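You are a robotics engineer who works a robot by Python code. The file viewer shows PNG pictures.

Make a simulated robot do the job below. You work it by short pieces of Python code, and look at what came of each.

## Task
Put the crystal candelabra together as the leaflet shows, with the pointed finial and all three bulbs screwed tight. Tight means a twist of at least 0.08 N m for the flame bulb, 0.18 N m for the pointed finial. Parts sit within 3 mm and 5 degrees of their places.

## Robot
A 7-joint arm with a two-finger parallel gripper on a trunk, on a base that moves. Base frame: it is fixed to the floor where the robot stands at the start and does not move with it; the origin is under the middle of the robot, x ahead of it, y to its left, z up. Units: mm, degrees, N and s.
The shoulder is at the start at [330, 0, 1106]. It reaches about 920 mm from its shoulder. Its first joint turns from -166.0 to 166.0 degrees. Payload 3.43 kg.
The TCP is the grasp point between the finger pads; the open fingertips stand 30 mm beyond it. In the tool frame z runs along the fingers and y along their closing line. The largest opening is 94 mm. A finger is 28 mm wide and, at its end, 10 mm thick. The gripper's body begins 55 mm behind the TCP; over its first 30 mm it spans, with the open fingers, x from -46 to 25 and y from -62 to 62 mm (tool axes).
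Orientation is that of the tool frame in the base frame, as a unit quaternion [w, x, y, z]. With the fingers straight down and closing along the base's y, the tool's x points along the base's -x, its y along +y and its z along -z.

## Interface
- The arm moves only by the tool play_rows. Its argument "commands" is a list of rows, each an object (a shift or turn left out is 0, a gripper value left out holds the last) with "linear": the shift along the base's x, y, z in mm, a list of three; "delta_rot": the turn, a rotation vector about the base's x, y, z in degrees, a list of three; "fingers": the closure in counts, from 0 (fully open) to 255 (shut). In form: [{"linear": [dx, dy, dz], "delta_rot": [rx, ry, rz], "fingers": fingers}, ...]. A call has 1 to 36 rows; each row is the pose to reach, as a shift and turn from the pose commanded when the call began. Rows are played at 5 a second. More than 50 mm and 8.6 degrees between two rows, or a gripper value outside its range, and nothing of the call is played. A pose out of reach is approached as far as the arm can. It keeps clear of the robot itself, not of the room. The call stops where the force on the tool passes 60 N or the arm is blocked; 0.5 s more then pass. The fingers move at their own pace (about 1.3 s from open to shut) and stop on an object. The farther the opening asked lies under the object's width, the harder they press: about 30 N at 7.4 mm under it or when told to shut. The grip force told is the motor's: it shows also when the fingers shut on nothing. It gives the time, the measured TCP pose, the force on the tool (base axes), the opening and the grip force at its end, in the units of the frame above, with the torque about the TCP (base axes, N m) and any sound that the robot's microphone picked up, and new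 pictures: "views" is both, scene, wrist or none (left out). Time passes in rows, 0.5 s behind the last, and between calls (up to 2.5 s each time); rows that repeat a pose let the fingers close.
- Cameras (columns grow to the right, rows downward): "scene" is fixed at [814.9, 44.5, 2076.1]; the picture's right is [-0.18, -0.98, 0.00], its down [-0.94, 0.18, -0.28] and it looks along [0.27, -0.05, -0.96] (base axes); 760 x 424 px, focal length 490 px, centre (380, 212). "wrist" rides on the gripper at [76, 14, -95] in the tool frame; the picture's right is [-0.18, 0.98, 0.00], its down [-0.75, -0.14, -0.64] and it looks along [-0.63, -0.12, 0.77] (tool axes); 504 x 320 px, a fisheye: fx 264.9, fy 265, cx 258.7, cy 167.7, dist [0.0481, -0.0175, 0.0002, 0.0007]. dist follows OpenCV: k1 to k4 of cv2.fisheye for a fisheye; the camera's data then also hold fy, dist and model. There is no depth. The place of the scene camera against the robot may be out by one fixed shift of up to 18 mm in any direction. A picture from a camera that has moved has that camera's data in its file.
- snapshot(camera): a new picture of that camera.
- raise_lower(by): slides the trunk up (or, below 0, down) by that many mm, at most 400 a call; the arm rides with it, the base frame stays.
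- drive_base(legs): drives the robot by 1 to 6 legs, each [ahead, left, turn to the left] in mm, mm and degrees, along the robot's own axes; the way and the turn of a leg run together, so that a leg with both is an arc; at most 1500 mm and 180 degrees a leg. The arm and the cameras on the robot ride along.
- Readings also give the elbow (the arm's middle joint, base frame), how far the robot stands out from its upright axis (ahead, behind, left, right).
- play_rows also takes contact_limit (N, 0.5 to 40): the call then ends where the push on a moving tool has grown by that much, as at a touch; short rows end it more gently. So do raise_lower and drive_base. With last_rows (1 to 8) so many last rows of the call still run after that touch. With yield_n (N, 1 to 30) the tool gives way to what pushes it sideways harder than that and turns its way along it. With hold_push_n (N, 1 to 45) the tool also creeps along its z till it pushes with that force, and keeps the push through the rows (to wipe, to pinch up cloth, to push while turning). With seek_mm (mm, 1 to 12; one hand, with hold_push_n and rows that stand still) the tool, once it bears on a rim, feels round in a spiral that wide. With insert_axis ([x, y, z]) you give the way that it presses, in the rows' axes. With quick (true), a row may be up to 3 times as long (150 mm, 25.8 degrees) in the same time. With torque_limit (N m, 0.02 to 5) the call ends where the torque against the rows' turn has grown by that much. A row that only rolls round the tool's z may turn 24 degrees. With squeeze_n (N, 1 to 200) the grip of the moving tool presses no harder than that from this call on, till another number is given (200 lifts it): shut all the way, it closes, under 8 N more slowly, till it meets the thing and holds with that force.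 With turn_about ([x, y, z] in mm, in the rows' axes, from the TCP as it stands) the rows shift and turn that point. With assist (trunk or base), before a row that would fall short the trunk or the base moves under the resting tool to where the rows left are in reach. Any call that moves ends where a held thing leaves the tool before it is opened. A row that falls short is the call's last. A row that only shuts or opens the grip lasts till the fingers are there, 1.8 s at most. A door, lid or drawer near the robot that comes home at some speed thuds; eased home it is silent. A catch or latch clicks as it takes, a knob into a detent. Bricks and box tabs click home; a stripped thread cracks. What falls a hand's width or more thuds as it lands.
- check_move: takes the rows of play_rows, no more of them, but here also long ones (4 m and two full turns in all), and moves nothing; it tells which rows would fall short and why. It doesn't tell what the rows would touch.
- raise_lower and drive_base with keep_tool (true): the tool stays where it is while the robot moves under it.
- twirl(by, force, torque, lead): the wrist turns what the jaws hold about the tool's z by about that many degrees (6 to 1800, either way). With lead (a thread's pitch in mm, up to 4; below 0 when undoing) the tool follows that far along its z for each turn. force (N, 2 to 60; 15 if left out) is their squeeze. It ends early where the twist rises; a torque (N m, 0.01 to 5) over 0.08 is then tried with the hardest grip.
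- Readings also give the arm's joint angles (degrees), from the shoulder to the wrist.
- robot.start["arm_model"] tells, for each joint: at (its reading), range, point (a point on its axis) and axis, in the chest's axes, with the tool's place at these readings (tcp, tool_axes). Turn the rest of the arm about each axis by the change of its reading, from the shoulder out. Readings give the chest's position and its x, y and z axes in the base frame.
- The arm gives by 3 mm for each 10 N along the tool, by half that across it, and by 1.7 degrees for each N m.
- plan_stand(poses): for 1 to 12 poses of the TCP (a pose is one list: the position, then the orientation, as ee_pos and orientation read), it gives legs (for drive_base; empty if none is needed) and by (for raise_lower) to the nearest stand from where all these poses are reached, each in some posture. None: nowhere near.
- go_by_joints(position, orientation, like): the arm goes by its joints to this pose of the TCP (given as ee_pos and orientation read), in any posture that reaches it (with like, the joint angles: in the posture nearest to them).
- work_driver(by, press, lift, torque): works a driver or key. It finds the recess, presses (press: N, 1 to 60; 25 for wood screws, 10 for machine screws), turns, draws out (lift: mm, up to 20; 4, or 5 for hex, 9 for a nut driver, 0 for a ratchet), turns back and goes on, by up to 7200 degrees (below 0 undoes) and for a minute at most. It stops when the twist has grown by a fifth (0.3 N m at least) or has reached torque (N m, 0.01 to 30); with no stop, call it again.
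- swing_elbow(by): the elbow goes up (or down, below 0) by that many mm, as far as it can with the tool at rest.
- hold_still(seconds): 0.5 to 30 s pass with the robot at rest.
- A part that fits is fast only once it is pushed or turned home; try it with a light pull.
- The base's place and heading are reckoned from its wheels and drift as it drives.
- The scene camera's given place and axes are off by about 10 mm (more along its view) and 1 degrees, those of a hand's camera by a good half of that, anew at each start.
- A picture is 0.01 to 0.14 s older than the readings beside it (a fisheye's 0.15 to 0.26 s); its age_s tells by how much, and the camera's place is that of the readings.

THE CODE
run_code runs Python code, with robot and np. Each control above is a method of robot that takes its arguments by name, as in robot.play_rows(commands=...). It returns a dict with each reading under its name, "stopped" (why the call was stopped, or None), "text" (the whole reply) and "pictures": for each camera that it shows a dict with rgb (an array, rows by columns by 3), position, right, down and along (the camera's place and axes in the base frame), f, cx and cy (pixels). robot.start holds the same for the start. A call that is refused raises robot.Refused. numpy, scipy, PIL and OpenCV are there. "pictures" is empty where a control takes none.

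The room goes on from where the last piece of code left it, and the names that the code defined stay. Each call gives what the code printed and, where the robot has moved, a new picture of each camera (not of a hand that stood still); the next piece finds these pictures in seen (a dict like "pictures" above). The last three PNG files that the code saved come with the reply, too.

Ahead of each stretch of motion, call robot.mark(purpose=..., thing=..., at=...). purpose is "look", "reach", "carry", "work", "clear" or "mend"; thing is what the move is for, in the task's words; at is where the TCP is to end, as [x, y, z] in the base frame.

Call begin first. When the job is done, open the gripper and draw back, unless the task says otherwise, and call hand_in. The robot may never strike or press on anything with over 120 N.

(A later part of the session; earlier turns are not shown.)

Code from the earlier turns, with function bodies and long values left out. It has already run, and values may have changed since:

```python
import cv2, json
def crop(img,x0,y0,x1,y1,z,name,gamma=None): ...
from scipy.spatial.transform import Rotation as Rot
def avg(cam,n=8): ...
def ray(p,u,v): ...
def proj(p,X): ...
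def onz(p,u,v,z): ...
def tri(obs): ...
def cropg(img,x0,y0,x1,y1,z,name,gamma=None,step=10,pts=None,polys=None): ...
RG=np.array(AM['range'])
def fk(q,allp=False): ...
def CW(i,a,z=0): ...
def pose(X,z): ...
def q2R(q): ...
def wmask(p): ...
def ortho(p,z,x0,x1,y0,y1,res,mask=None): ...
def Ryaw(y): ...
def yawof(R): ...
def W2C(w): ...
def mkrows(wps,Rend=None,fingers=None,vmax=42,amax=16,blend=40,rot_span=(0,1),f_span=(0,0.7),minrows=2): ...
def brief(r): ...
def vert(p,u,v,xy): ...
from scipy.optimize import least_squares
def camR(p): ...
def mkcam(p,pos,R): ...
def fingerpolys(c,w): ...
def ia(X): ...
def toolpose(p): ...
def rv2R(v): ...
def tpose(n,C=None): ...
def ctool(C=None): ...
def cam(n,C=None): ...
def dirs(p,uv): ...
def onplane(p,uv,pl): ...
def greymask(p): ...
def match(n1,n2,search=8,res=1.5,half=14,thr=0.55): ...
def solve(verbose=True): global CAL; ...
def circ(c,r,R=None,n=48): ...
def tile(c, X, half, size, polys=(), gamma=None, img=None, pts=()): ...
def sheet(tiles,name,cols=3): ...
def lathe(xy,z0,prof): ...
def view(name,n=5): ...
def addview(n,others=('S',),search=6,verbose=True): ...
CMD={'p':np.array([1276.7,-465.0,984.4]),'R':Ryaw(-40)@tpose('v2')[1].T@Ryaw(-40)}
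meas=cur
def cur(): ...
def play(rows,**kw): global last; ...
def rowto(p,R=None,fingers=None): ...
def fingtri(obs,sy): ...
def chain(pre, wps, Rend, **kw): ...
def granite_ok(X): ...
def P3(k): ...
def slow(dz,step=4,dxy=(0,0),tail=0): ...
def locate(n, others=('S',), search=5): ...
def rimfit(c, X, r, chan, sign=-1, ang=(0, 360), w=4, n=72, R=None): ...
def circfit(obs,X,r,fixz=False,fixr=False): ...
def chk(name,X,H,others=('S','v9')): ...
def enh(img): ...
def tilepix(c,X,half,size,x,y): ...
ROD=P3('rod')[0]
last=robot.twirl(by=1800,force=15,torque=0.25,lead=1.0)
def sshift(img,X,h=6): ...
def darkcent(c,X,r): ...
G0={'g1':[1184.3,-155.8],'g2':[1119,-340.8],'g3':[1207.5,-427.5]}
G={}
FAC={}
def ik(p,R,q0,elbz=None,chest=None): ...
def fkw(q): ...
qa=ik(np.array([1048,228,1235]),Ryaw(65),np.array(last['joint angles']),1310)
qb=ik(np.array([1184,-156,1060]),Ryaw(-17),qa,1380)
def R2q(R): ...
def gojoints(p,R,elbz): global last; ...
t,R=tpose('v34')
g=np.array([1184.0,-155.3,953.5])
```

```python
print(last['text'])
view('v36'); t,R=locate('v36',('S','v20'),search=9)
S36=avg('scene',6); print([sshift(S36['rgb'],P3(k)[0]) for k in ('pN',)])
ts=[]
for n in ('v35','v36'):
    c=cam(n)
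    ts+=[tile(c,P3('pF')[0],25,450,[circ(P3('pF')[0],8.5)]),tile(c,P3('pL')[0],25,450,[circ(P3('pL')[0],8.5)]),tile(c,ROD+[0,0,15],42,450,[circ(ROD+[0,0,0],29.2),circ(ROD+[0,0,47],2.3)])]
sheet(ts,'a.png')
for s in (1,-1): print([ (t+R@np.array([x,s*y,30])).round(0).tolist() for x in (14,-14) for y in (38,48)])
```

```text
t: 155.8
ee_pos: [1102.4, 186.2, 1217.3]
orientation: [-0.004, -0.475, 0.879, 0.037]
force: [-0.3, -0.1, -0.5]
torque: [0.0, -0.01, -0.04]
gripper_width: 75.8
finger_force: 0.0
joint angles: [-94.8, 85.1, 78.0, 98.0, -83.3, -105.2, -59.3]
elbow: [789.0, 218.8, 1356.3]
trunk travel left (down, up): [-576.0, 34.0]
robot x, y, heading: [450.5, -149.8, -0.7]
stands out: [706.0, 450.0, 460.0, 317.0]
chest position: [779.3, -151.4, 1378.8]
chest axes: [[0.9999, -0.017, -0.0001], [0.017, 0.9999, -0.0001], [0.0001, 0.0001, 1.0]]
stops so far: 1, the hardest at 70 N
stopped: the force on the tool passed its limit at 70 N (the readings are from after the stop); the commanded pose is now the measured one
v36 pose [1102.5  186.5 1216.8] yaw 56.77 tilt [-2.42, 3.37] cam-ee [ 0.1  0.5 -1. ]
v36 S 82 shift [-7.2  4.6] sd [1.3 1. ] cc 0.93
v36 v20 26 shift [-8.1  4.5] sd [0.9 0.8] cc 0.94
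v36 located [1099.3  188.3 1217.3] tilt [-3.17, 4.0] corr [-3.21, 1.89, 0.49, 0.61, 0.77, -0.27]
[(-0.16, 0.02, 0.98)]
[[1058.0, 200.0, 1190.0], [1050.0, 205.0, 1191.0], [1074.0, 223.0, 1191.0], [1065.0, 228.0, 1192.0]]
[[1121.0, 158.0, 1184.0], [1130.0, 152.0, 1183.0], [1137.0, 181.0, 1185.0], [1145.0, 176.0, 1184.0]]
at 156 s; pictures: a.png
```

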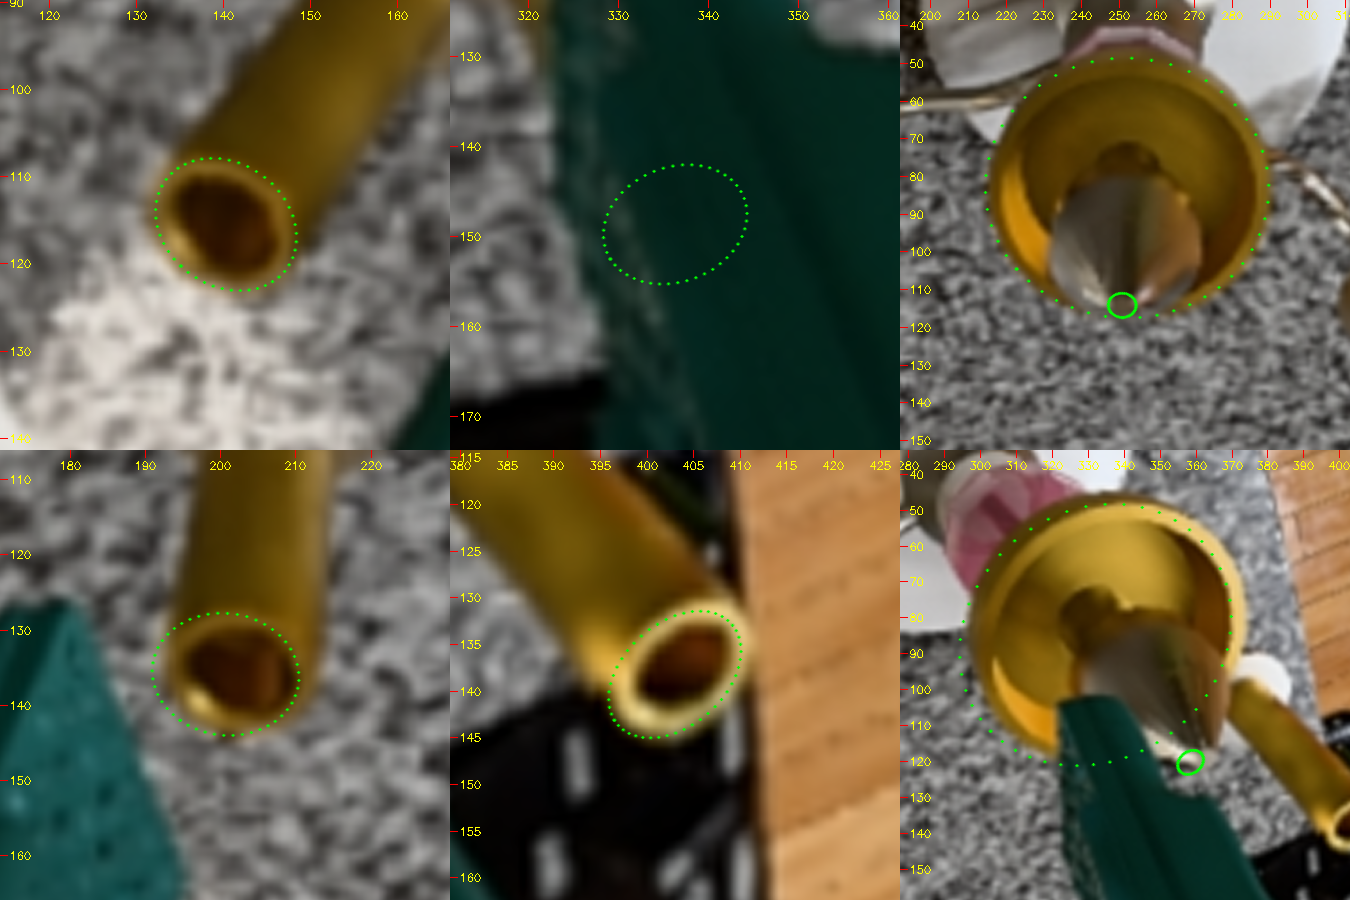

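```python
CMD['p']=np.array([1102.5,186.5,1217.0]); CMD['R']=q2R(last['orientation'])
robot.mark(purpose='mend',thing='glass drip pan',at=[g[0],g[1],1120])
rows=mkrows([[1130,140,1228],[g[0],g[1],1170],[g[0],g[1],1120]],Ryaw(9.3),blend=[30,(150,45)],rot_span=(0.0,0.9),vmax=44,amax=10)
ck=robot.check_move(commands=rows)['text']; print(len(rows),ck)
if ck.startswith('every'):
    play(rows)
    S37=avg('scene',8); print([sshift(S37['rgb'],P3(k)[0]) for k in ('pN','pF','pL')])
    cropg(S37['rgb'],200,185,330,310,8,'a.png',step=5)
```

```text
14 every row is in reach
t 158.9 pos [1182.5, -155.7, 1119.8] yaw 9.3 tilt [-0.04, -0.92] F [0.3, -0.7, 0.2] T [0.01, -0.01, 0.01] w 80.9 ff 0.0 | stop: None
   q [-57.2, 78.4, 89.9, 110.6, -79.7, -93.4, -63.2] elbow [1011.4, 128.9, 1304.6] chest [779.1, -152.3, 1380.5] base [448.6, -150.2, -0.9]
    joints allow a turn about the tool's z of : [90.0, -110.0]
    stops so far : 1, the hardest at 70 N
   cmd [1184.  -155.3 1120. ] meas-cmd [-1.5 -0.4 -0.2]
[(-0.11, -0.02, 0.98), (0.01, -0.04, 1.0), (-0.02, -0.05, 1.0)]
at 159 s; pictures: scene, wrist, a.png
```

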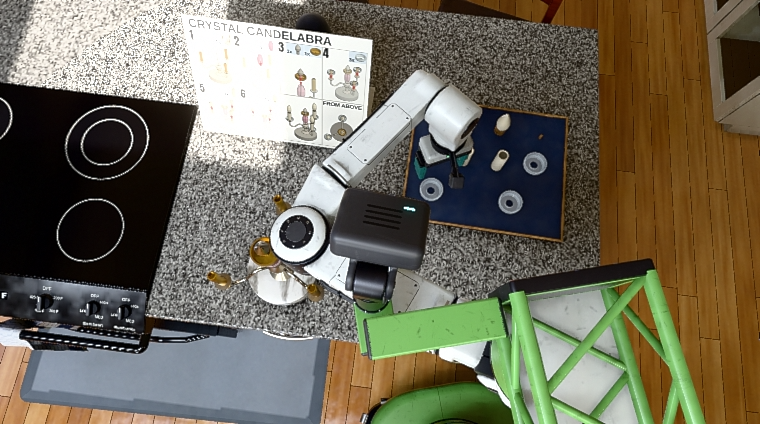

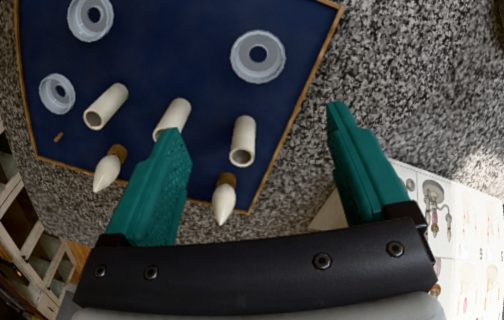

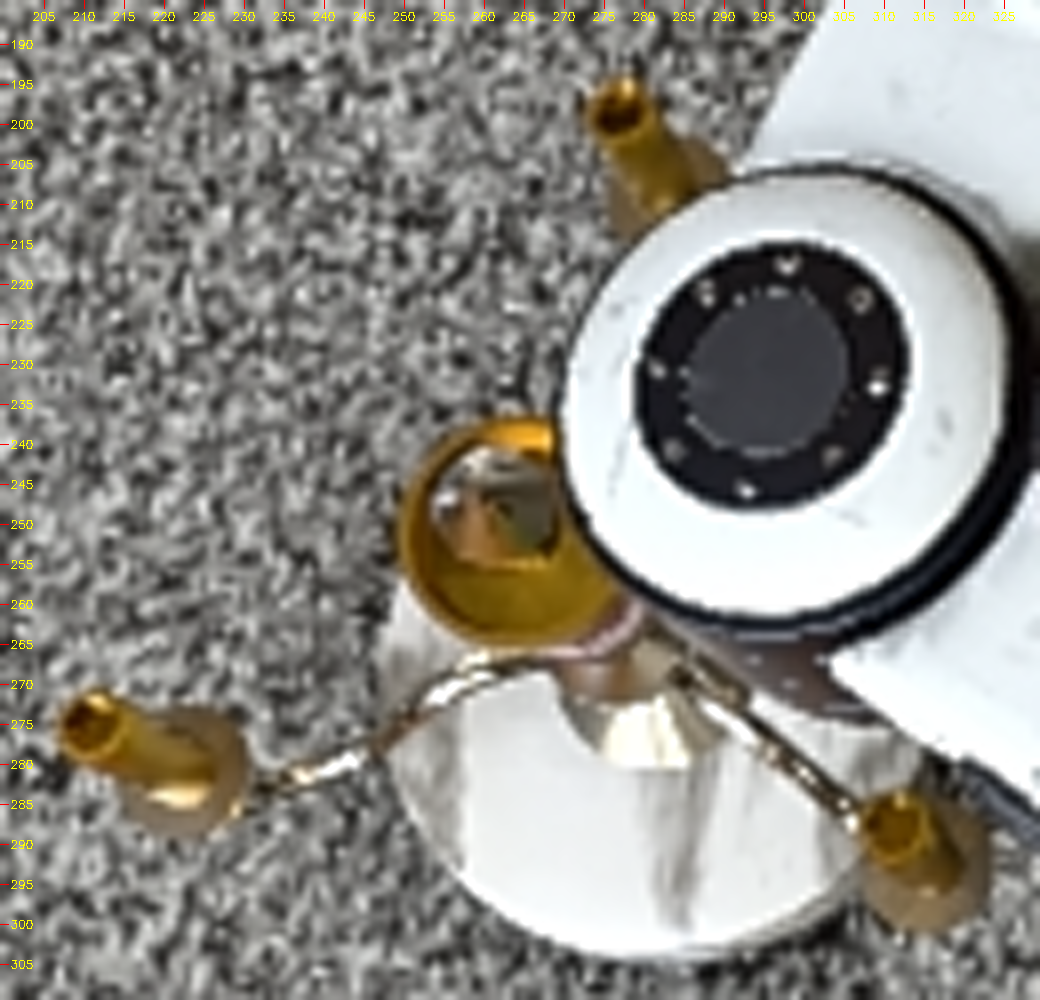

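```python
robot.mark(purpose='reach',thing='glass drip pan',at=g.tolist())
last=robot.swing_elbow(by=60); brief(last)
view('v37'); t,R=locate('v37',('S','v1','v9'),search=8)
c=cam('v37'); print('g1 seen at',onz(c,*darkcent(c,G['g1'],14),924.7))
CMD['p']=t.copy(); CMD['R']=R.copy()
if not last['stopped']:
    play(mkrows([[g[0],g[1],1040],g],Ryaw(9.3),W2C(76),amax=8,rot_span=(0,.5)))
    view('v38'); t,R=locate('v38',('S','v37','v9'),search=8)
    c=cam('v38'); hp=darkcent(c,G['g1'],14); print(hp,'g1 in tool',onz(ctool(),*hp,t[2]-924.7),R.T@(G['g1']-t))
```

```text
t 159.4 pos [1182.5, -155.3, 1120.2] yaw 9.3 tilt [-0.04, -0.92] F [-0.1, 0.0, -0.2] T [0.03, 0.02, -0.02] w 80.9 ff 0.0 | stop: None
   q [-57.1, 81.2, 92.1, 110.6, -81.4, -90.5, -63.8] elbow [1010.5, 131.8, 1323.7] chest [779.1, -152.3, 1381.0] base [448.6, -150.2, -0.9]
    out of reach, approached as far as the arm can : row 1
    stops so far : 1, the hardest at 70 N
v37 pose [1182.8 -155.2 1119.4] yaw 9.43 tilt [0.04, -0.86] cam-ee [ 0.6  0.2 -1.5]
v37 S 107 shift [-0.3 -0.6] sd [0.2 0.4] cc 0.91
v37 v1 70 shift [-0.2 -0.3] sd [0.3 0.2] cc 0.92
v37 v9 55 shift [-0.1 -0.7] sd [0.2 0.3] cc 0.92
v37 located [1182.4 -155.2 1119. ] tilt [0.08, -0.86] corr [-0.37, -0.0, -0.4, -0.01, -0.04, -0.05]
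g1 seen at [1184.1 -155.7  924.7]
t 161.7 pos [1183.2, -154.2, 956.3] yaw 9.3 tilt [0.11, 0.01] F [0.5, 1.0, 0.4] T [-0.02, 0.01, 0.03] w 75.9 ff 0.0 | stop: None
   q [-56.4, 69.2, 106.2, 100.6, -65.9, -78.9, -59.7] elbow [999.0, 110.5, 1239.6] chest [779.1, -152.3, 1380.6] base [448.6, -150.1, -0.9]
    joints allow a turn about the tool's z of : [240.0, -140.0]
    stops so far : 1, the hardest at 70 N
   cmd [1184.  -155.3  953.5] meas-cmd [-0.8  1.1  2.8]
v38 pose [1183.6 -154.   956. ] yaw 9.32 tilt [0.07, 0.13] cam-ee [ 0.9  0.3 -0.5]
v38 S 18 shift [ 0.4 -0.3] sd [1.2 1.7] cc 0.87
v38 v37 19 shift [ 0.5 -0.2] sd [1.1 1.6] cc 0.90
v38 v9 15 shift [ 0.5 -0.3] sd [0.3 0.2] cc 0.90
v38 located [1183.5 -154.9  956.6] tilt [0.17, 0.17] corr [-0.13, -0.87, 0.59, 0.04, -0.1, 0.05]
[252.  133.2] g1 in tool [-0.1 -0.5 31.9] [-0.2 -0.5 31.2]
at 162 s; pictures: scene, wrist
```

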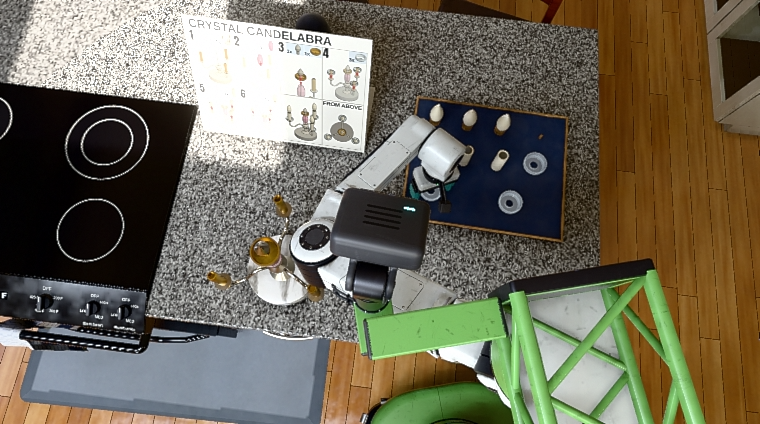

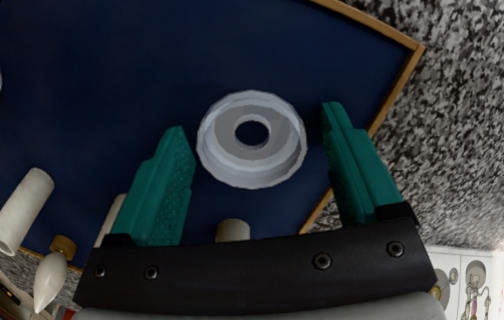

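```python
POST={'L':P3('pL')[0].copy(),'F':P3('pF')[0].copy(),'N':np.array([963.7,149.8,1118.4])}
row={'linear':[0.3,-0.4,-2.8]}
play([row,dict(row,fingers=255)],squeeze_n=20)
view('v39'); t,R=locate('v39',('S','v37','v9'),search=6); zg=t[2]
c=cam('v39'); hp=darkcent(c,G['g1'],14); H=onz(ctool(),*hp,t[2]-924.7); print(hp,H)
if 54<last['gripper_width']<60:
    tgt=POST['L']-Ryaw(10)@H; tgt[2]=1228; p0=cur()[0]
    rows=chain([{'linear':[0,0,z]} for z in (2,7)],[[p0[0],p0[1],1160],[1130,120,1268],[1060,300,1262],tgt],Ryaw(10),blend=[(120,120),90,30],vmax=46,amax=12)
    P=np.array([r['linear'] for r in rows])+p0; print(P[-9:])
    ck=robot.check_move(commands=rows)['text']; print(len(rows),ck)
```

```text
t 163.1 pos [1183.6, -155.3, 952.6] yaw 9.2 tilt [0.11, 0.01] F [-0.5, 0.7, 1.5] T [0.03, -0.02, 0.02] w 56.1 ff 17.0 | stop: None
   q [-56.3, 68.9, 106.3, 100.1, -65.7, -78.8, -59.5] elbow [1001.9, 107.8, 1239.1] chest [779.1, -152.3, 1380.6] base [448.6, -150.2, -0.9]
    joints allow a turn about the tool's z of : [240.0, -140.0]
    stops so far : 1, the hardest at 70 N
   cmd [1184.3 -155.7  950.7] meas-cmd [-0.7  0.4  1.9]
v39 pose [1184.6 -156.   952.8] yaw 9.27 tilt [0.07, -0.07] cam-ee [ 2.  -1.4  0.4]
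v39 S 19 shift [-0.6 -0.2] sd [0.2 0.7] cc 0.84
v39 v37 20 shift [-0.6  0. ] sd [0.3 0.8] cc 0.88
v39 v9 15 shift [-0.5 -0.3] sd [0.1 0.1] cc 0.90
v39 located [1184.2 -156.   952.6] tilt [0.09, 0.02] corr [-0.41, 0.01, -0.22, 0.09, -0.02, 0.04]
[253.6 136.5] [ 0.2  0.5 27.9]
[[1131.2  101.7 1255.5]
 [1118.5  144.5 1262.7]
 [1103.7  187.1 1265.4]
 [1087.5  229.3 1264.4]
 [1071.1  271.5 1262.9]
 [1052.6  306.2 1254.5]
 [1036.   325.1 1240.3]
 [1025.8  335.8 1231.1]
 [1022.4  339.4 1228. ]]
22 every row is in reach
at 163 s; pictures: scene, wrist
```

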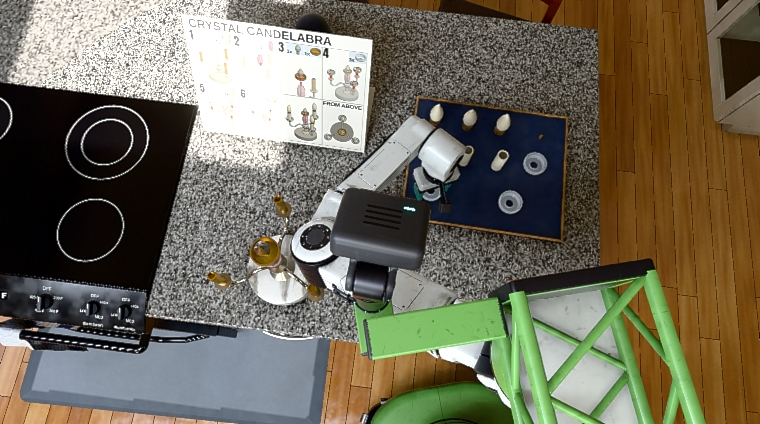

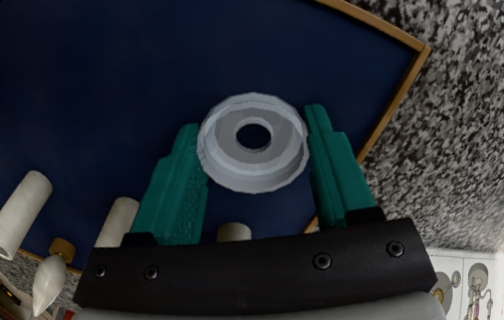

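```python
tgt=POST['L']-Ryaw(10)@H; tgt[2]=1154; p0=cur()[0]
rows=chain([{'linear':[0,0,z]} for z in (2,7)],[[p0[0],p0[1],1150],[1125,170,1243],[tgt[0],tgt[1],1243],tgt],Ryaw(10),blend=[(120,120),90,(40,55)],vmax=46,amax=10)
rows+=[rows[-1]]
P=np.array([r['linear'] for r in rows])+p0; print(np.c_[P,np.hypot(P[:,0]-ROD[0],P[:,1]-ROD[1])][-13:])
ck=robot.check_move(commands=rows)['text']; print(len(rows),ck)
if ck.startswith('every'):
    robot.mark(purpose='carry',thing='glass drip pan',at=[tgt[0],tgt[1],1070])
    play(rows)
    d=chk('v40',POST['L'],H,('S','v9'))
    c=cam('v40'); cropg(c['rgb'],185,40,325,205,7,'a.png',polys=[proj(c,circ(POST['L'],8.3))],pts=[hp])
```

```text
[[1145.5   57.3 1210.8  196.8]
 [1137.5   99.6 1222.7  156.8]
 [1126.4  141.7 1232.4  116.8]
 [1111.1  183.1 1239.    77.6]
 [1091.9  223.3 1242.4   44.2]
 [1069.4  261.8 1243.    39.7]
 [1046.2  300.  1243.    71.7]
 [1027.1  331.7 1227.8  105.5]
 [1022.5  339.1 1196.4  113.7]
 [1022.4  339.4 1172.8  114. ]
 [1022.4  339.4 1158.7  114. ]
 [1022.4  339.4 1154.   114. ]
 [1022.4  339.4 1154.   114. ]]
25 every row is in reach
t 168.3 pos [1022.9, 341.8, 1156.0] yaw 9.6 tilt [-0.27, 0.44] F [-0.4, 0.4, -0.5] T [-0.03, -0.01, 0.04] w 56.1 ff 17.5 | stop: None
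   q [-106.1, 84.8, 85.5, 78.7, -83.5, -93.4, 17.2] elbow [718.7, 216.5, 1347.1] chest [778.0, -151.3, 1378.5] base [448.6, -150.1, -0.9]
    joints allow a turn about the tool's z of : [150.0, -190.0]
    stops so far : 1, the hardest at 70 N
   cmd [1022.4  339.4 1154. ] meas-cmd [0.5 2.4 2. ]
v40 pose [1023.   340.7 1156.2] yaw 9.79 tilt [-0.36, 0.33] cam-ee [ 0.2 -2.2  0.4]
v40 S 92 shift [ 0.4 -0.8] sd [0.9 0.8] cc 0.85
v40 v9 41 shift [ 0.2 -1.3] sd [1.5 1.6] cc 0.89
v40 located [1022.1  339.8 1157.2] tilt [-0.17, 0.4] corr [-0.88, -0.92, 0.96, 0.06, -0.18, -0.05]
target in tool [-0.1 -0.2 38.5] err [-0.3 -0.7] world corr [ 0.4 -0.7]
at 168 s; pictures: scene, wrist, a.png
```

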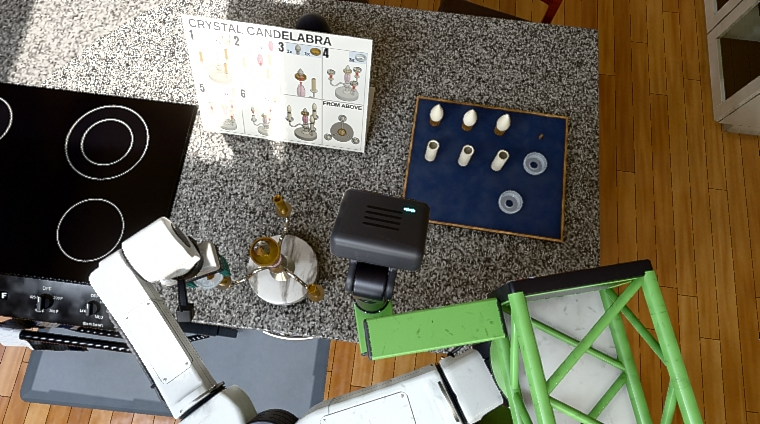

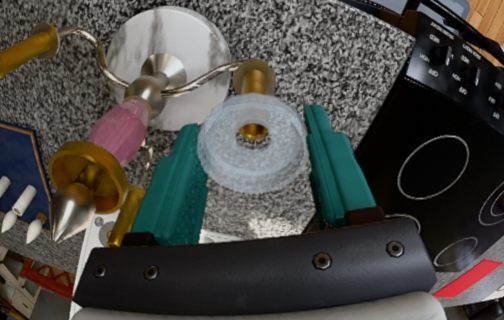

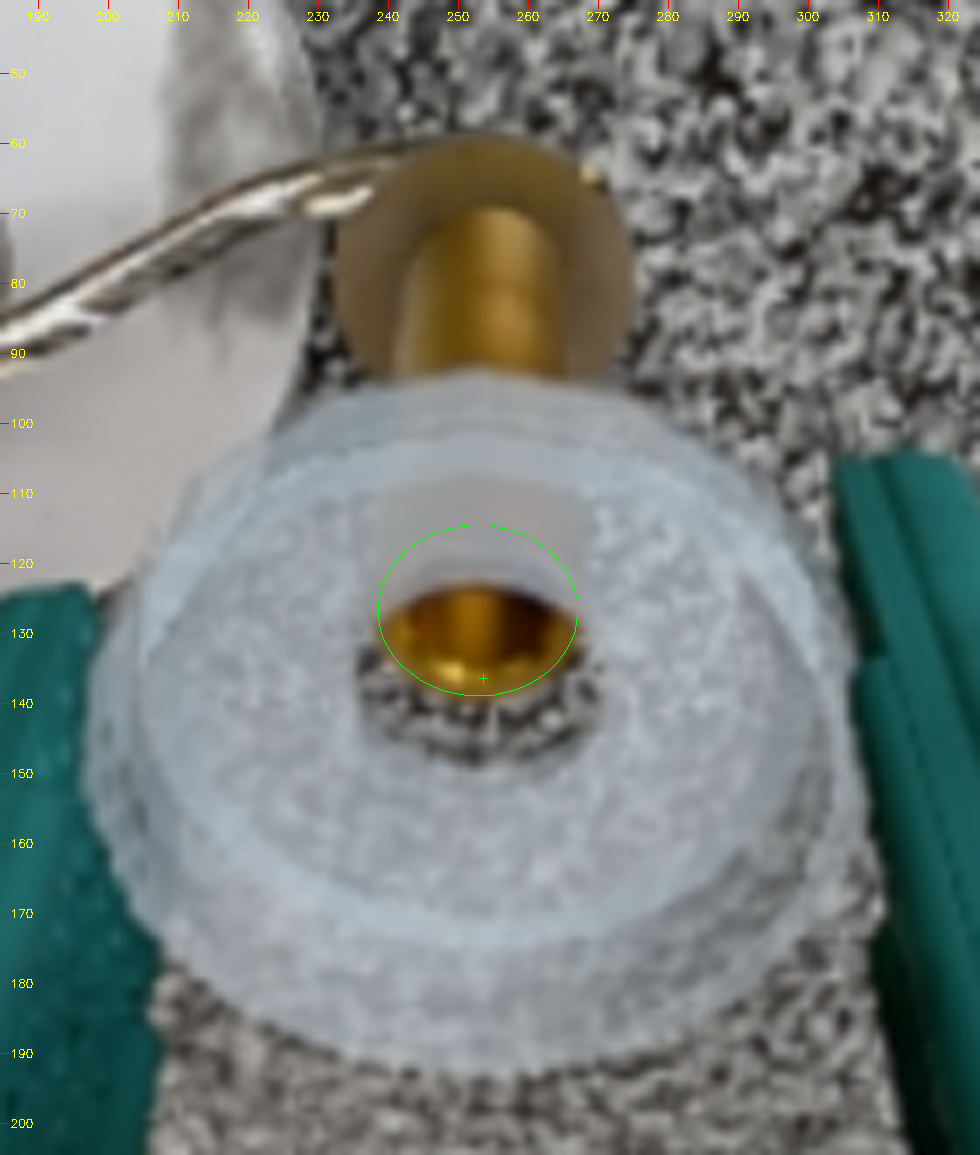

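```python
print('seat',vert(cam('v40'),254,79.5,POST['L']),vert(cam('v33'),379,50.5,POST['F']))
def feed(segs,dxy=(0,0)):
    zs=[];z=0
    for L,st in segs:
        n=max(1,int(round(L/st))); zs+=list(z+L*np.arange(1,n+1)/n); z+=L
    return [{'linear':[round(float(dxy[0])*min(1,(k+1)/2),2),round(float(dxy[1])*min(1,(k+1)/2),2),-round(float(z),2)]} for k,z in enumerate(zs)]
rows=feed([(13,2.2),(68,4.9),(10,1.25)],(0.3,-0.5)); print(len(rows))
play(rows,contact_limit=5)
d=chk('v41',POST['L'],H,('S','v9'))
c=cam('v41'); cropg(c['rgb'],185,60,325,250,6,'a.png',polys=[proj(c,circ(np.r_[POST['L'][:2],1040],17.5))],pts=[hp])
```

```text
seat [1022.1  340.2 1042.8] [1158.1  194.9 1042. ]
28
t 173.1 pos [1023.6, 340.0, 1075.9] yaw 9.8 tilt [-0.25, 0.21] F [0.2, -0.7, 1.8] T [-0.03, 0.01, -0.03] w 56.1 ff 17.2 | stop: stopped in row 22: the force on the tool changed by as much as was asked; the commanded pose now lies on the row's line, as far along as the tool got
   q [-105.8, 77.8, 89.6, 76.5, -77.7, -87.6, 18.5] elbow [717.4, 206.3, 1302.9] chest [778.6, -151.2, 1379.9] base [448.6, -150.2, -0.9]
    joints allow a turn about the tool's z of : [150.0, -200.0]
    stops so far : 1, the hardest at 70 N
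    stopped in row 22 : the force on the tool changed by as much as was asked; the commanded pose now lies on the row's line, as far along as the tool got
   (command re-synced)
v41 pose [1023.7  339.3 1075.4] yaw 9.81 tilt [-0.23, 0.23] cam-ee [ 0.3 -1.5 -1. ]
v41 S 47 shift [-1.3  1.7] sd [0.5 0.9] cc 0.93
v41 v9 30 shift [-1.4  1.6] sd [0.5 0.7] cc 0.91
v41 located [1023.3  339.4 1074.7] tilt [-0.19, 0.29] corr [-0.44, 0.17, -0.73, 0.07, -0.04, -0.09]
target in tool [  1.2   0.9 -44. ] err [1.  0.3] world corr [-1.1  0.2]
at 173 s; pictures: scene, wrist, a.png
```

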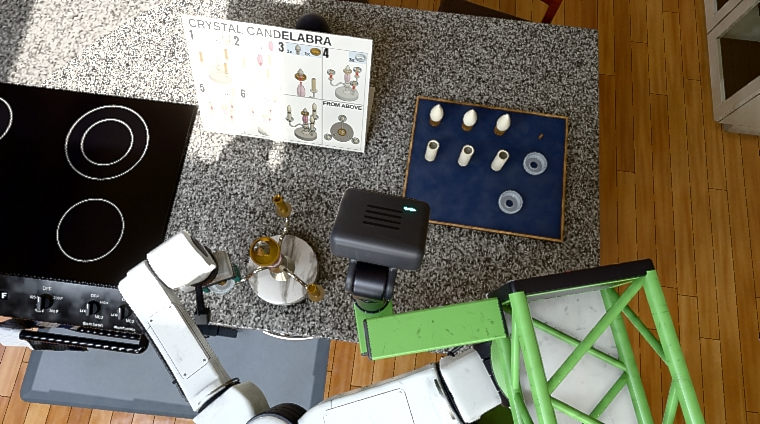

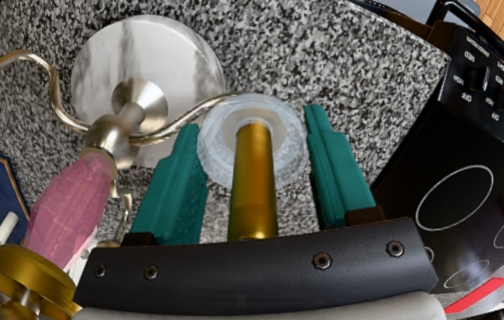

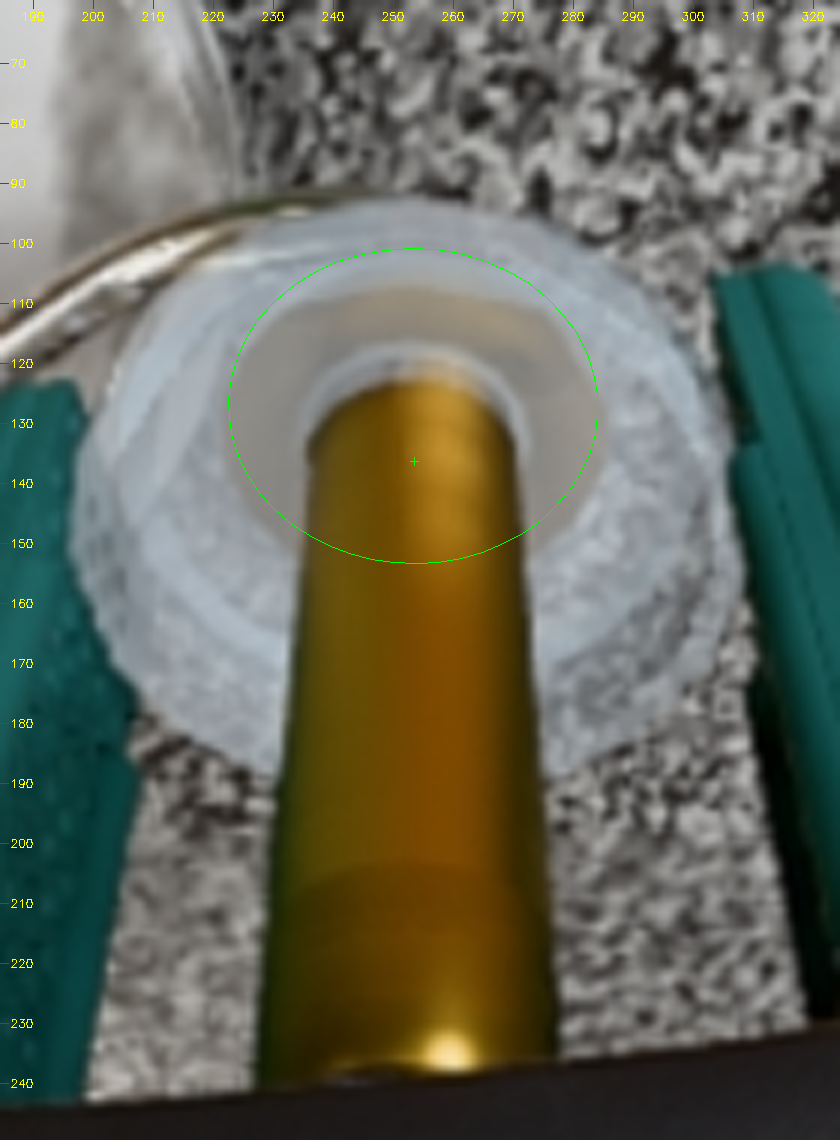

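```python
TOPS={'L':1119,'F':1119,'N':1119}
def segd(a,b,X):
    t=np.clip((X-a)@(b-a)/((b-a)@(b-a)),0,1); return np.linalg.norm(a+t*(b-a)-X)
def clearance(rows):
    q=np.array(last['joint angles'],float); p0,Rc=cur(); worst=(1e9,); wt=(1e9,)
    obs={k:np.r_[POST[k][:2],TOPS[k]] for k in POST}; obs['fin']=np.r_[ROD[:2],1187]
    for i,r in enumerate(rows):
        p=p0+np.array(r.get('linear',[0,0,0])); R=rv2R(r.get('delta_rot',[0,0,0]))@Rc; q0=q.copy()
        def res(q):
            pp,Rt,pts=fkw(q); lim=np.interp(q[0],[-110,-95,-55,-35],[86,82,81,95])
            return np.concatenate([pp-p,Rot.from_matrix(Rt@R.T).as_rotvec()*300,(q-q0)*.02,[max(0,q[1]-lim)]])
        q=least_squares(res,q0).x; pts=fkw(q)[2]
        for k,X in obs.items():
            dd=min(segd(pts[1],pts[3],X)-55,segd(pts[3],pts[5],X)-50,np.linalg.norm(pts[3]-X)-75)
            if dd<worst[0]: worst=(round(dd),k,i)
    print('arm clearance',worst,'end elbow',pts[3],'q',q.round(0)); return worst[0]
def safe_play(rows,minclear=25,**kw):
    ck=robot.check_move(commands=rows)['text']; cl=clearance(rows); print(len(rows),ck)
    assert ck.startswith('every') and cl>=minclear
    return play(rows,**kw)
def sync(yaw):
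    CMD['p']=meas()[0].copy(); CMD['R']=Ryaw(yaw)
sync(10)
robot.mark(purpose='clear',thing='glass drip pan',at=[1023,339,1200])
play([{'fingers':W2C(74)}])
g=np.r_[G['g2'][:2],953]; p0=cur()[0]
rows=mkrows([[p0[0],p0[1],1245],[1135,150,1245],[1150,-190,1190],[g[0],g[1],1090],g],Ryaw(23),blend=[(60,45),100,80,(80,70)],rot_span=(0.2,0.85),vmax=46,amax=10)
robot.mark(purpose='reach',thing='glass drip pan',at=g.tolist())
safe_play(rows+[rows[-1]])
view('v42'); t,R=locate('v42',('S','v37','v24'),search=6)
c=cam('v42'); hp=darkcent(c,G['g2'],14); print(hp,'g2 in tool',onz(ctool(),*hp,t[2]-924.7),R.T@(G['g2']-t))
```

```text
t 174.1 pos [1022.2, 337.9, 1075.0] yaw 9.6 tilt [-0.25, 0.21] F [0.4, -1.1, -0.7] T [0.0, 0.02, -0.01] w 74.1 ff 0.1 | stop: None
   q [-106.0, 77.8, 89.6, 76.8, -77.7, -87.7, 18.4] elbow [720.8, 208.1, 1300.0] chest [778.6, -151.2, 1379.9] base [448.6, -150.1, -0.9]
    mean force : [0.2, 0.01, 0.5]
    joints allow a turn about the tool's z of : [150.0, -200.0]
    stops so far : 1, the hardest at 70 N
   cmd [1023.3  339.4 1074.7] meas-cmd [-1.1 -1.5  0.3]
arm clearance (79, 'fin', 16) end elbow [1059.9  -16.  1176.6] q [-33.  58.  99. 104. -57. -90. -97.]
28 every row is in reach
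t 179.8 pos [1118.8, -341.3, 953.5] yaw 22.6 tilt [-0.16, 0.2] F [0.6, 0.0, 0.6] T [0.0, 0.02, 0.0] w 74.1 ff 0.1 | stop: None
   q [-31.0, 64.3, 103.6, 103.5, -61.8, -84.2, -100.8] elbow [1082.0, -18.7, 1212.2] chest [778.7, -151.4, 1379.9] base [448.6, -150.2, -0.9]
    joints allow a turn about the tool's z of : [280.0, -100.0]
    stops so far : 1, the hardest at 70 N
   cmd [1118.5 -341.5  953. ] meas-cmd [0.3 0.2 0.5]
v42 pose [1119.1 -341.2  953.6] yaw 22.92 tilt [-0.06, 0.11] cam-ee [0.6 0.3 0.3]
v42 S 13 shift [ 3.3 -4.1] sd [0.6 3.7] cc 0.84
v42 v37 13 shift [ 2.9 -3.3] sd [0.7 3.5] cc 0.90
v42 v24 none
v42 located [1119.  -341.8  955.6] tilt [-0.08, 0.29] corr [-0.09, -0.63, 1.99, 0.18, 0.03, -0.17]
[254.6 132.4] g2 in tool [ 0.8  1.2 30.9] [ 0.4  0.3 31.8]
at 180 s; pictures: scene, wrist
```

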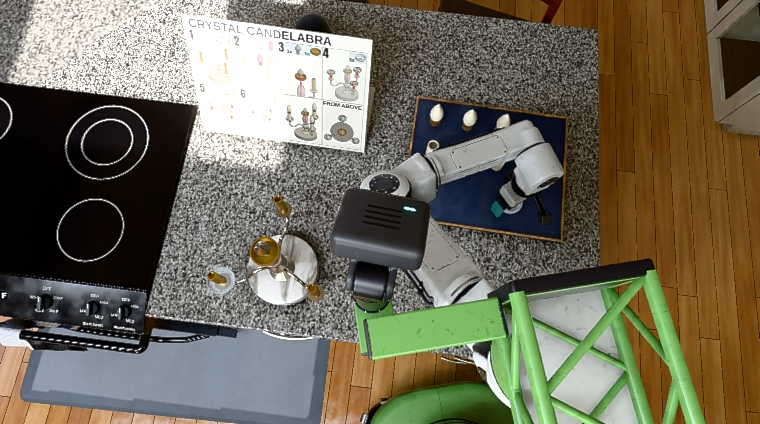

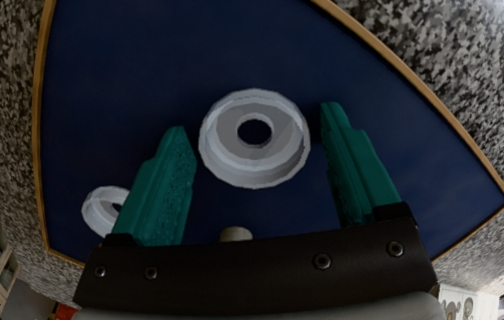

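```python
play([{'fingers':255}])
view('v43'); t,R=locate('v43',('S','v37'),search=6)
c=cam('v43'); hp=darkcent(c,G['g2'],14); H=onz(ctool(),*hp,t[2]-924.7); print(hp,H)
assert 54<last['gripper_width']<60
tgt=POST['N']-Ryaw(43)@H; tgt[2]=1157; p0=cur()[0]
rows=chain([{'linear':[0,0,z]} for z in (2,7)],[[p0[0],p0[1],1110],[1135,-60,1205],[tgt[0],tgt[1],1215],tgt],Ryaw(43),blend=[(90,120),110,(70,35)],rot_span=(0.15,0.85),vmax=46,amax=9)
robot.mark(purpose='carry',thing='glass drip pan',at=[tgt[0],tgt[1],1075])
safe_play(rows)
d=chk('v44',POST['N'],H,('S','v9'))
c=cam('v44'); cropg(c['rgb'],185,40,325,205,7,'a.png',polys=[proj(c,circ(POST['N'],8.3)),proj(c,circ(np.r_[POST['N'][:2],1043],17.7))],pts=[hp])
```

```text
t 181.6 pos [1118.8, -341.0, 953.8] yaw 22.6 tilt [-0.02, 0.11] F [0.8, -0.4, 1.0] T [-0.04, -0.04, -0.01] w 56.8 ff 16.9 | stop: None
   q [-31.1, 64.3, 103.6, 103.6, -61.8, -84.2, -100.7] elbow [1076.9, -18.4, 1212.0] chest [778.7, -151.4, 1379.9] base [448.6, -150.2, -0.9]
    mean force : [0.05, 0.05, 0.29]
    joints allow a turn about the tool's z of : [280.0, -100.0]
    stops so far : 1, the hardest at 70 N
   cmd [1118.5 -341.5  953. ] meas-cmd [0.3 0.5 0.8]
v43 pose [1119.1 -340.9  954. ] yaw 22.91 tilt [-0.05, 0.02] cam-ee [0.7 0.2 0.3]
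v43 S 18 shift [-2.3  0.1] sd [2.3 0.5] cc 0.81
v43 v37 20 shift [-0.3  0.8] sd [2.5 0.6] cc 0.82
v43 located [1118.8 -341.6  953.8] tilt [-0.06, 0.21] corr [-0.33, -0.7, -0.19, 0.19, 0.01, -0.15]
[253.5 134.6] [ 0.6  0.5 29.1]
arm clearance (95, 'fin', 10) end elbow [ 643.5  185.1 1293.5] q [-119.   76.   83.  121.  -81. -103.  -44.]
23 every row is in reach
t 186.7 pos [962.3, 151.4, 1155.0] yaw 42.8 tilt [-0.11, -0.04] F [0.2, 0.4, -0.3] T [0.0, 0.01, 0.04] w 56.8 ff 17.3 | stop: None
   q [-119.4, 83.3, 88.6, 120.9, -84.9, -94.6, -44.9] elbow [637.1, 191.6, 1341.5] chest [778.5, -152.3, 1380.9] base [448.6, -150.1, -0.9]
    joints allow a turn about the tool's z of : [210.0, -130.0]
    stops so far : 1, the hardest at 70 N
   cmd [ 964.5  149.8 1157. ] meas-cmd [-2.2  1.6 -2. ]
v44 pose [ 962.2  151.2 1154.9] yaw 42.94 tilt [-0.08, 0.07] cam-ee [-0.1 -0.4 -0.1]
v44 S 126 shift [ 1.8 -0.6] sd [1.1 1.2] cc 0.88
v44 v9 85 shift [ 2.3 -1. ] sd [1.  1.4] cc 0.94
v44 located [ 962.4  150.9 1157. ] tilt [-0.0, 0.14] corr [0.12, -0.28, 2.05, 0.07, -0.07, -0.08]
target in tool [-0.1 -1.8 38.6] err [-0.8 -2.3] world corr [ 2.1 -1.2]
at 187 s; pictures: scene, wrist, a.png
```

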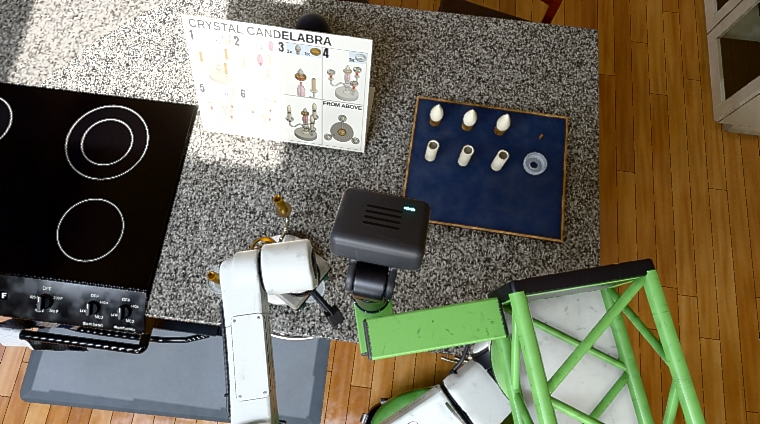

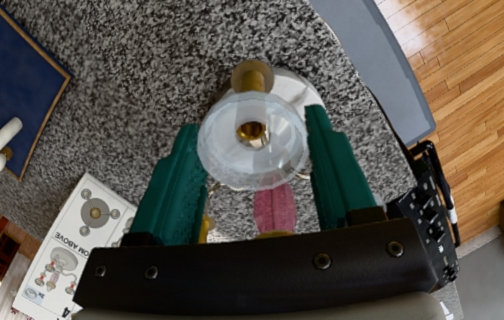

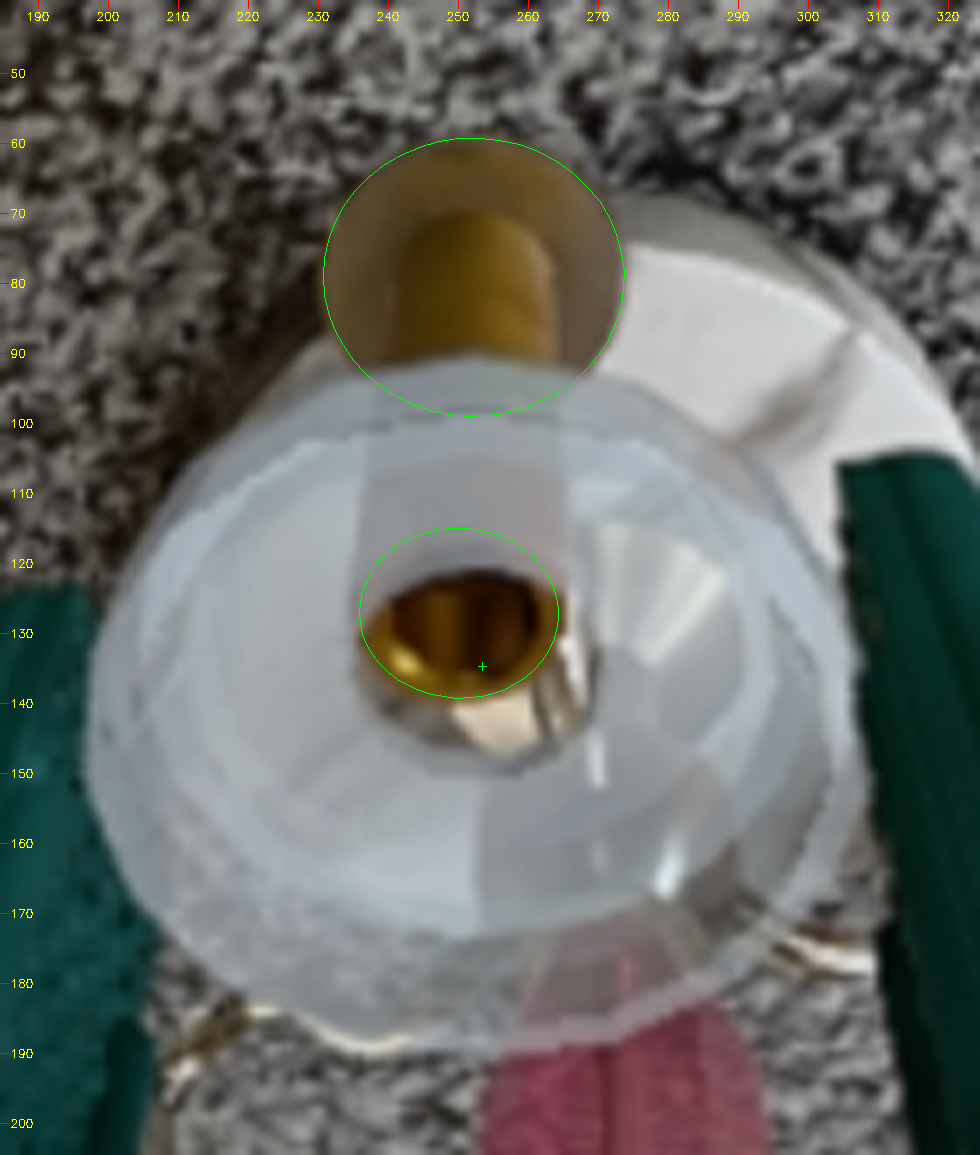

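```python
rows=feed([(2,1),(11,1.8),(63,4.9),(10,1.25)],(1.6,-0.8)); print(len(rows))
play(rows,contact_limit=5)
d=chk('v45',POST['N'],H,('S','v9'))
c=cam('v45'); cropg(c['rgb'],185,60,325,250,6,'a.png',polys=[proj(c,circ(np.r_[POST['N'][:2],1043],17.7))],pts=[hp])
```

```text
29
t 192.8 pos [965.6, 150.1, 1075.7] yaw 42.8 tilt [-0.15, 0.06] F [-0.2, 0.9, 0.7] T [0.03, 0.0, -0.04] w 56.8 ff 17.0 | stop: stopped in row 28: the force on the tool changed by as much as was asked; the commanded pose now lies on the row's line, as far along as the tool got
   q [-119.7, 77.2, 97.6, 118.6, -75.1, -89.7, -43.5] elbow [634.8, 180.6, 1292.4] chest [779.9, -151.7, 1379.3] base [448.6, -150.1, -0.9]
    joints allow a turn about the tool's z of : [220.0, -140.0]
    stops so far : 1, the hardest at 70 N
    stopped in row 28 : the force on the tool changed by as much as was asked; the commanded pose now lies on the row's line, as far along as the tool got
   (command re-synced)
v45 pose [ 965.9  150.9 1075.6] yaw 42.83 tilt [-0.11, 0.15] cam-ee [ 0.6  1.5 -0.2]
v45 S 105 shift [ 0.1 -0.9] sd [0.8 0.3] cc 0.89
v45 v9 68 shift [ 0.5 -1. ] sd [0.7 0.4] cc 0.93
v45 located [ 965.3  150.2 1076.3] tilt [-0.06, 0.14] corr [-0.61, -0.62, 0.68, -0.01, -0.05, 0.02]
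target in tool [  1.4   0.9 -42.1] err [0.8 0.3] world corr [-0.8 -0.3]
at 193 s; pictures: scene, wrist, a.png
```

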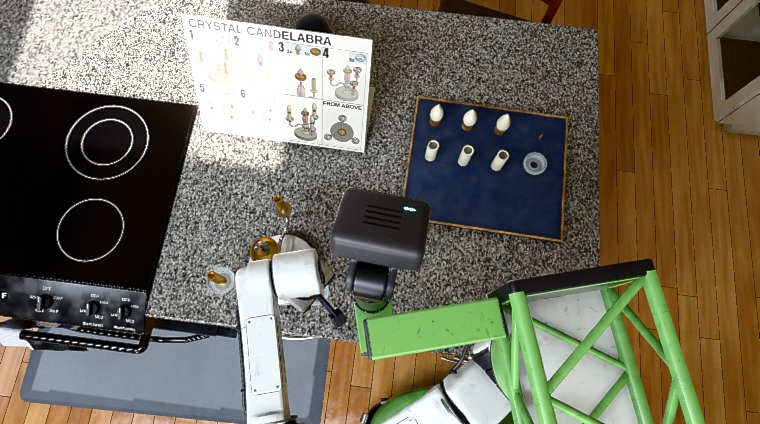

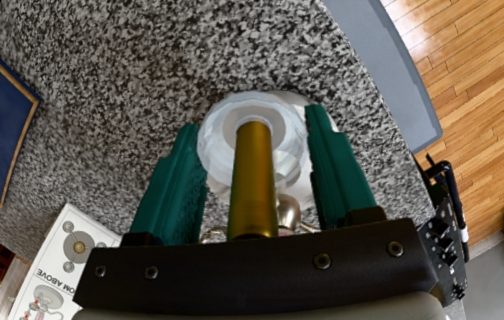

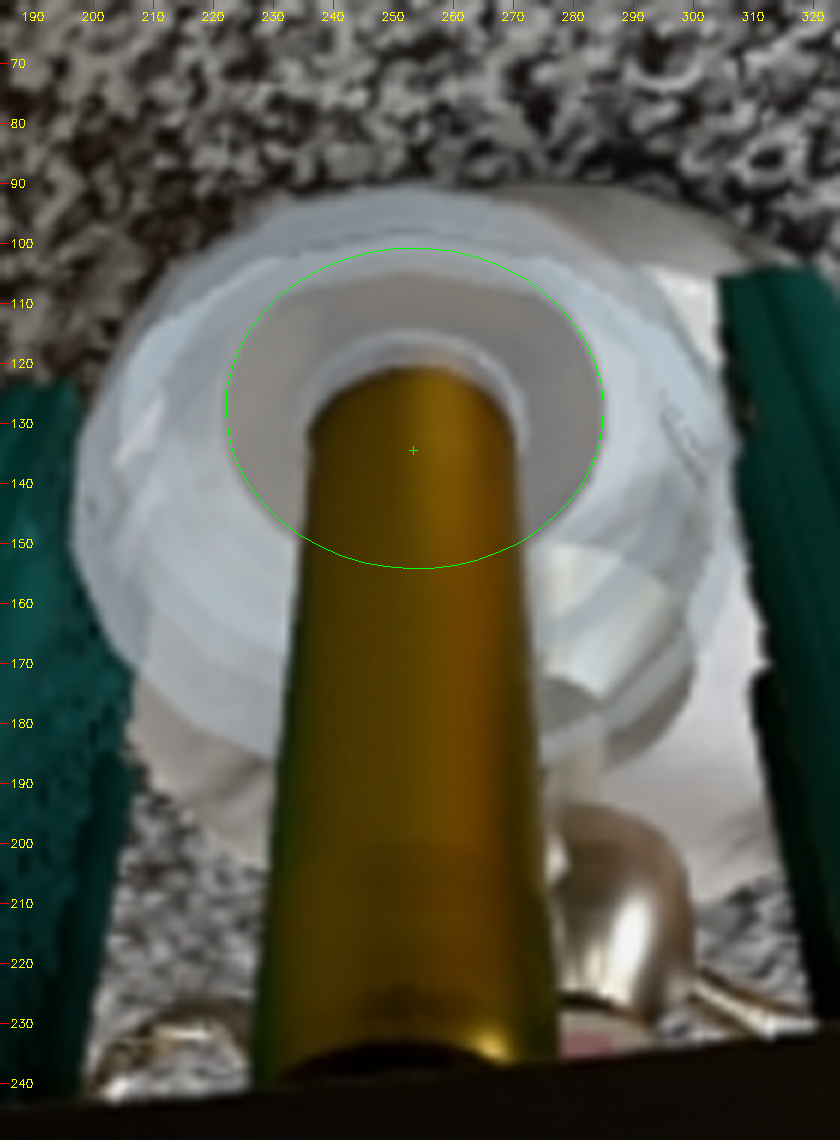

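```python
sync(43)
robot.mark(purpose='clear',thing='glass drip pan',at=[965,150,1180])
play([{'fingers':W2C(74)}])
g=np.array([1207.6,-428.9,953]); p0=cur()[0]
rows=mkrows([[p0[0],p0[1],1205],[1135,-60,1195],[g[0],g[1],1100],g],Ryaw(40.3),blend=[(40,60),110,(110,75)],rot_span=(0.2,0.85),vmax=46,amax=10)
robot.mark(purpose='reach',thing='glass drip pan',at=g.tolist())
safe_play(rows)
view('v46'); t,R=locate('v46',('S','v37','v2'),search=6)
c=cam('v46'); hp=darkcent(c,G['g3'],14); print(hp,'g3 in tool',onz(ctool(),*hp,t[2]-924.7),R.T@(G['g3']-t))
```

```text
t 193.8 pos [965.7, 150.3, 1075.4] yaw 42.8 tilt [-0.15, 0.06] F [-0.8, 0.8, -0.5] T [0.0, 0.0, 0.01] w 74.2 ff 0.0 | stop: None
   q [-119.7, 77.2, 97.6, 118.6, -75.0, -89.7, -43.5] elbow [634.8, 180.6, 1292.4] chest [779.9, -151.7, 1379.3] base [448.6, -150.1, -0.9]
    mean force : [-0.07, -0.06, 0.55]
    joints allow a turn about the tool's z of : [220.0, -140.0]
    stops so far : 1, the hardest at 70 N
   cmd [ 965.3  150.2 1076.3] meas-cmd [ 0.4  0.1 -0.9]
arm clearance (94, 'fin', 12) end elbow [1115.5 -117.6 1221.1] q [ -13.   65.   94.   78.  -66.  -82. -108.]
24 every row is in reach
t 198.9 pos [1207.7, -428.5, 954.7] yaw 40.1 tilt [-0.04, 0.11] F [0.3, 0.1, 0.4] T [0.01, -0.03, -0.01] w 74.2 ff 0.0 | stop: None
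   q [-13.0, 64.6, 92.8, 77.4, -65.6, -82.3, -107.9] elbow [1113.1, -120.2, 1218.9] chest [778.4, -152.6, 1381.1] base [448.6, -150.2, -0.9]
    joints allow a turn about the tool's z of : [280.0, -100.0]
    stops so far : 1, the hardest at 70 N
   cmd [1207.6 -428.9  953. ] meas-cmd [0.1 0.4 1.7]
v46 pose [1208.6 -428.7  954.8] yaw 40.28 tilt [0.05, 0.06] cam-ee [ 1.8 -0.3  0.2]
v46 S 16 shift [0.6 2.2] sd [0.8 1.6] cc 0.69
v46 v37 21 shift [1.  3.3] sd [1.  1.7] cc 0.65
v46 v2 none
v46 located [1208.1 -429.4  954.4] tilt [0.1, 0.25] corr [-0.49, -0.76, -0.38, 0.19, -0.06, -0.04]
[255.4 133.3] g3 in tool [ 0.9  1.7 29.7] [ 0.2  0.4 30.6]
at 199 s; pictures: scene, wrist
```

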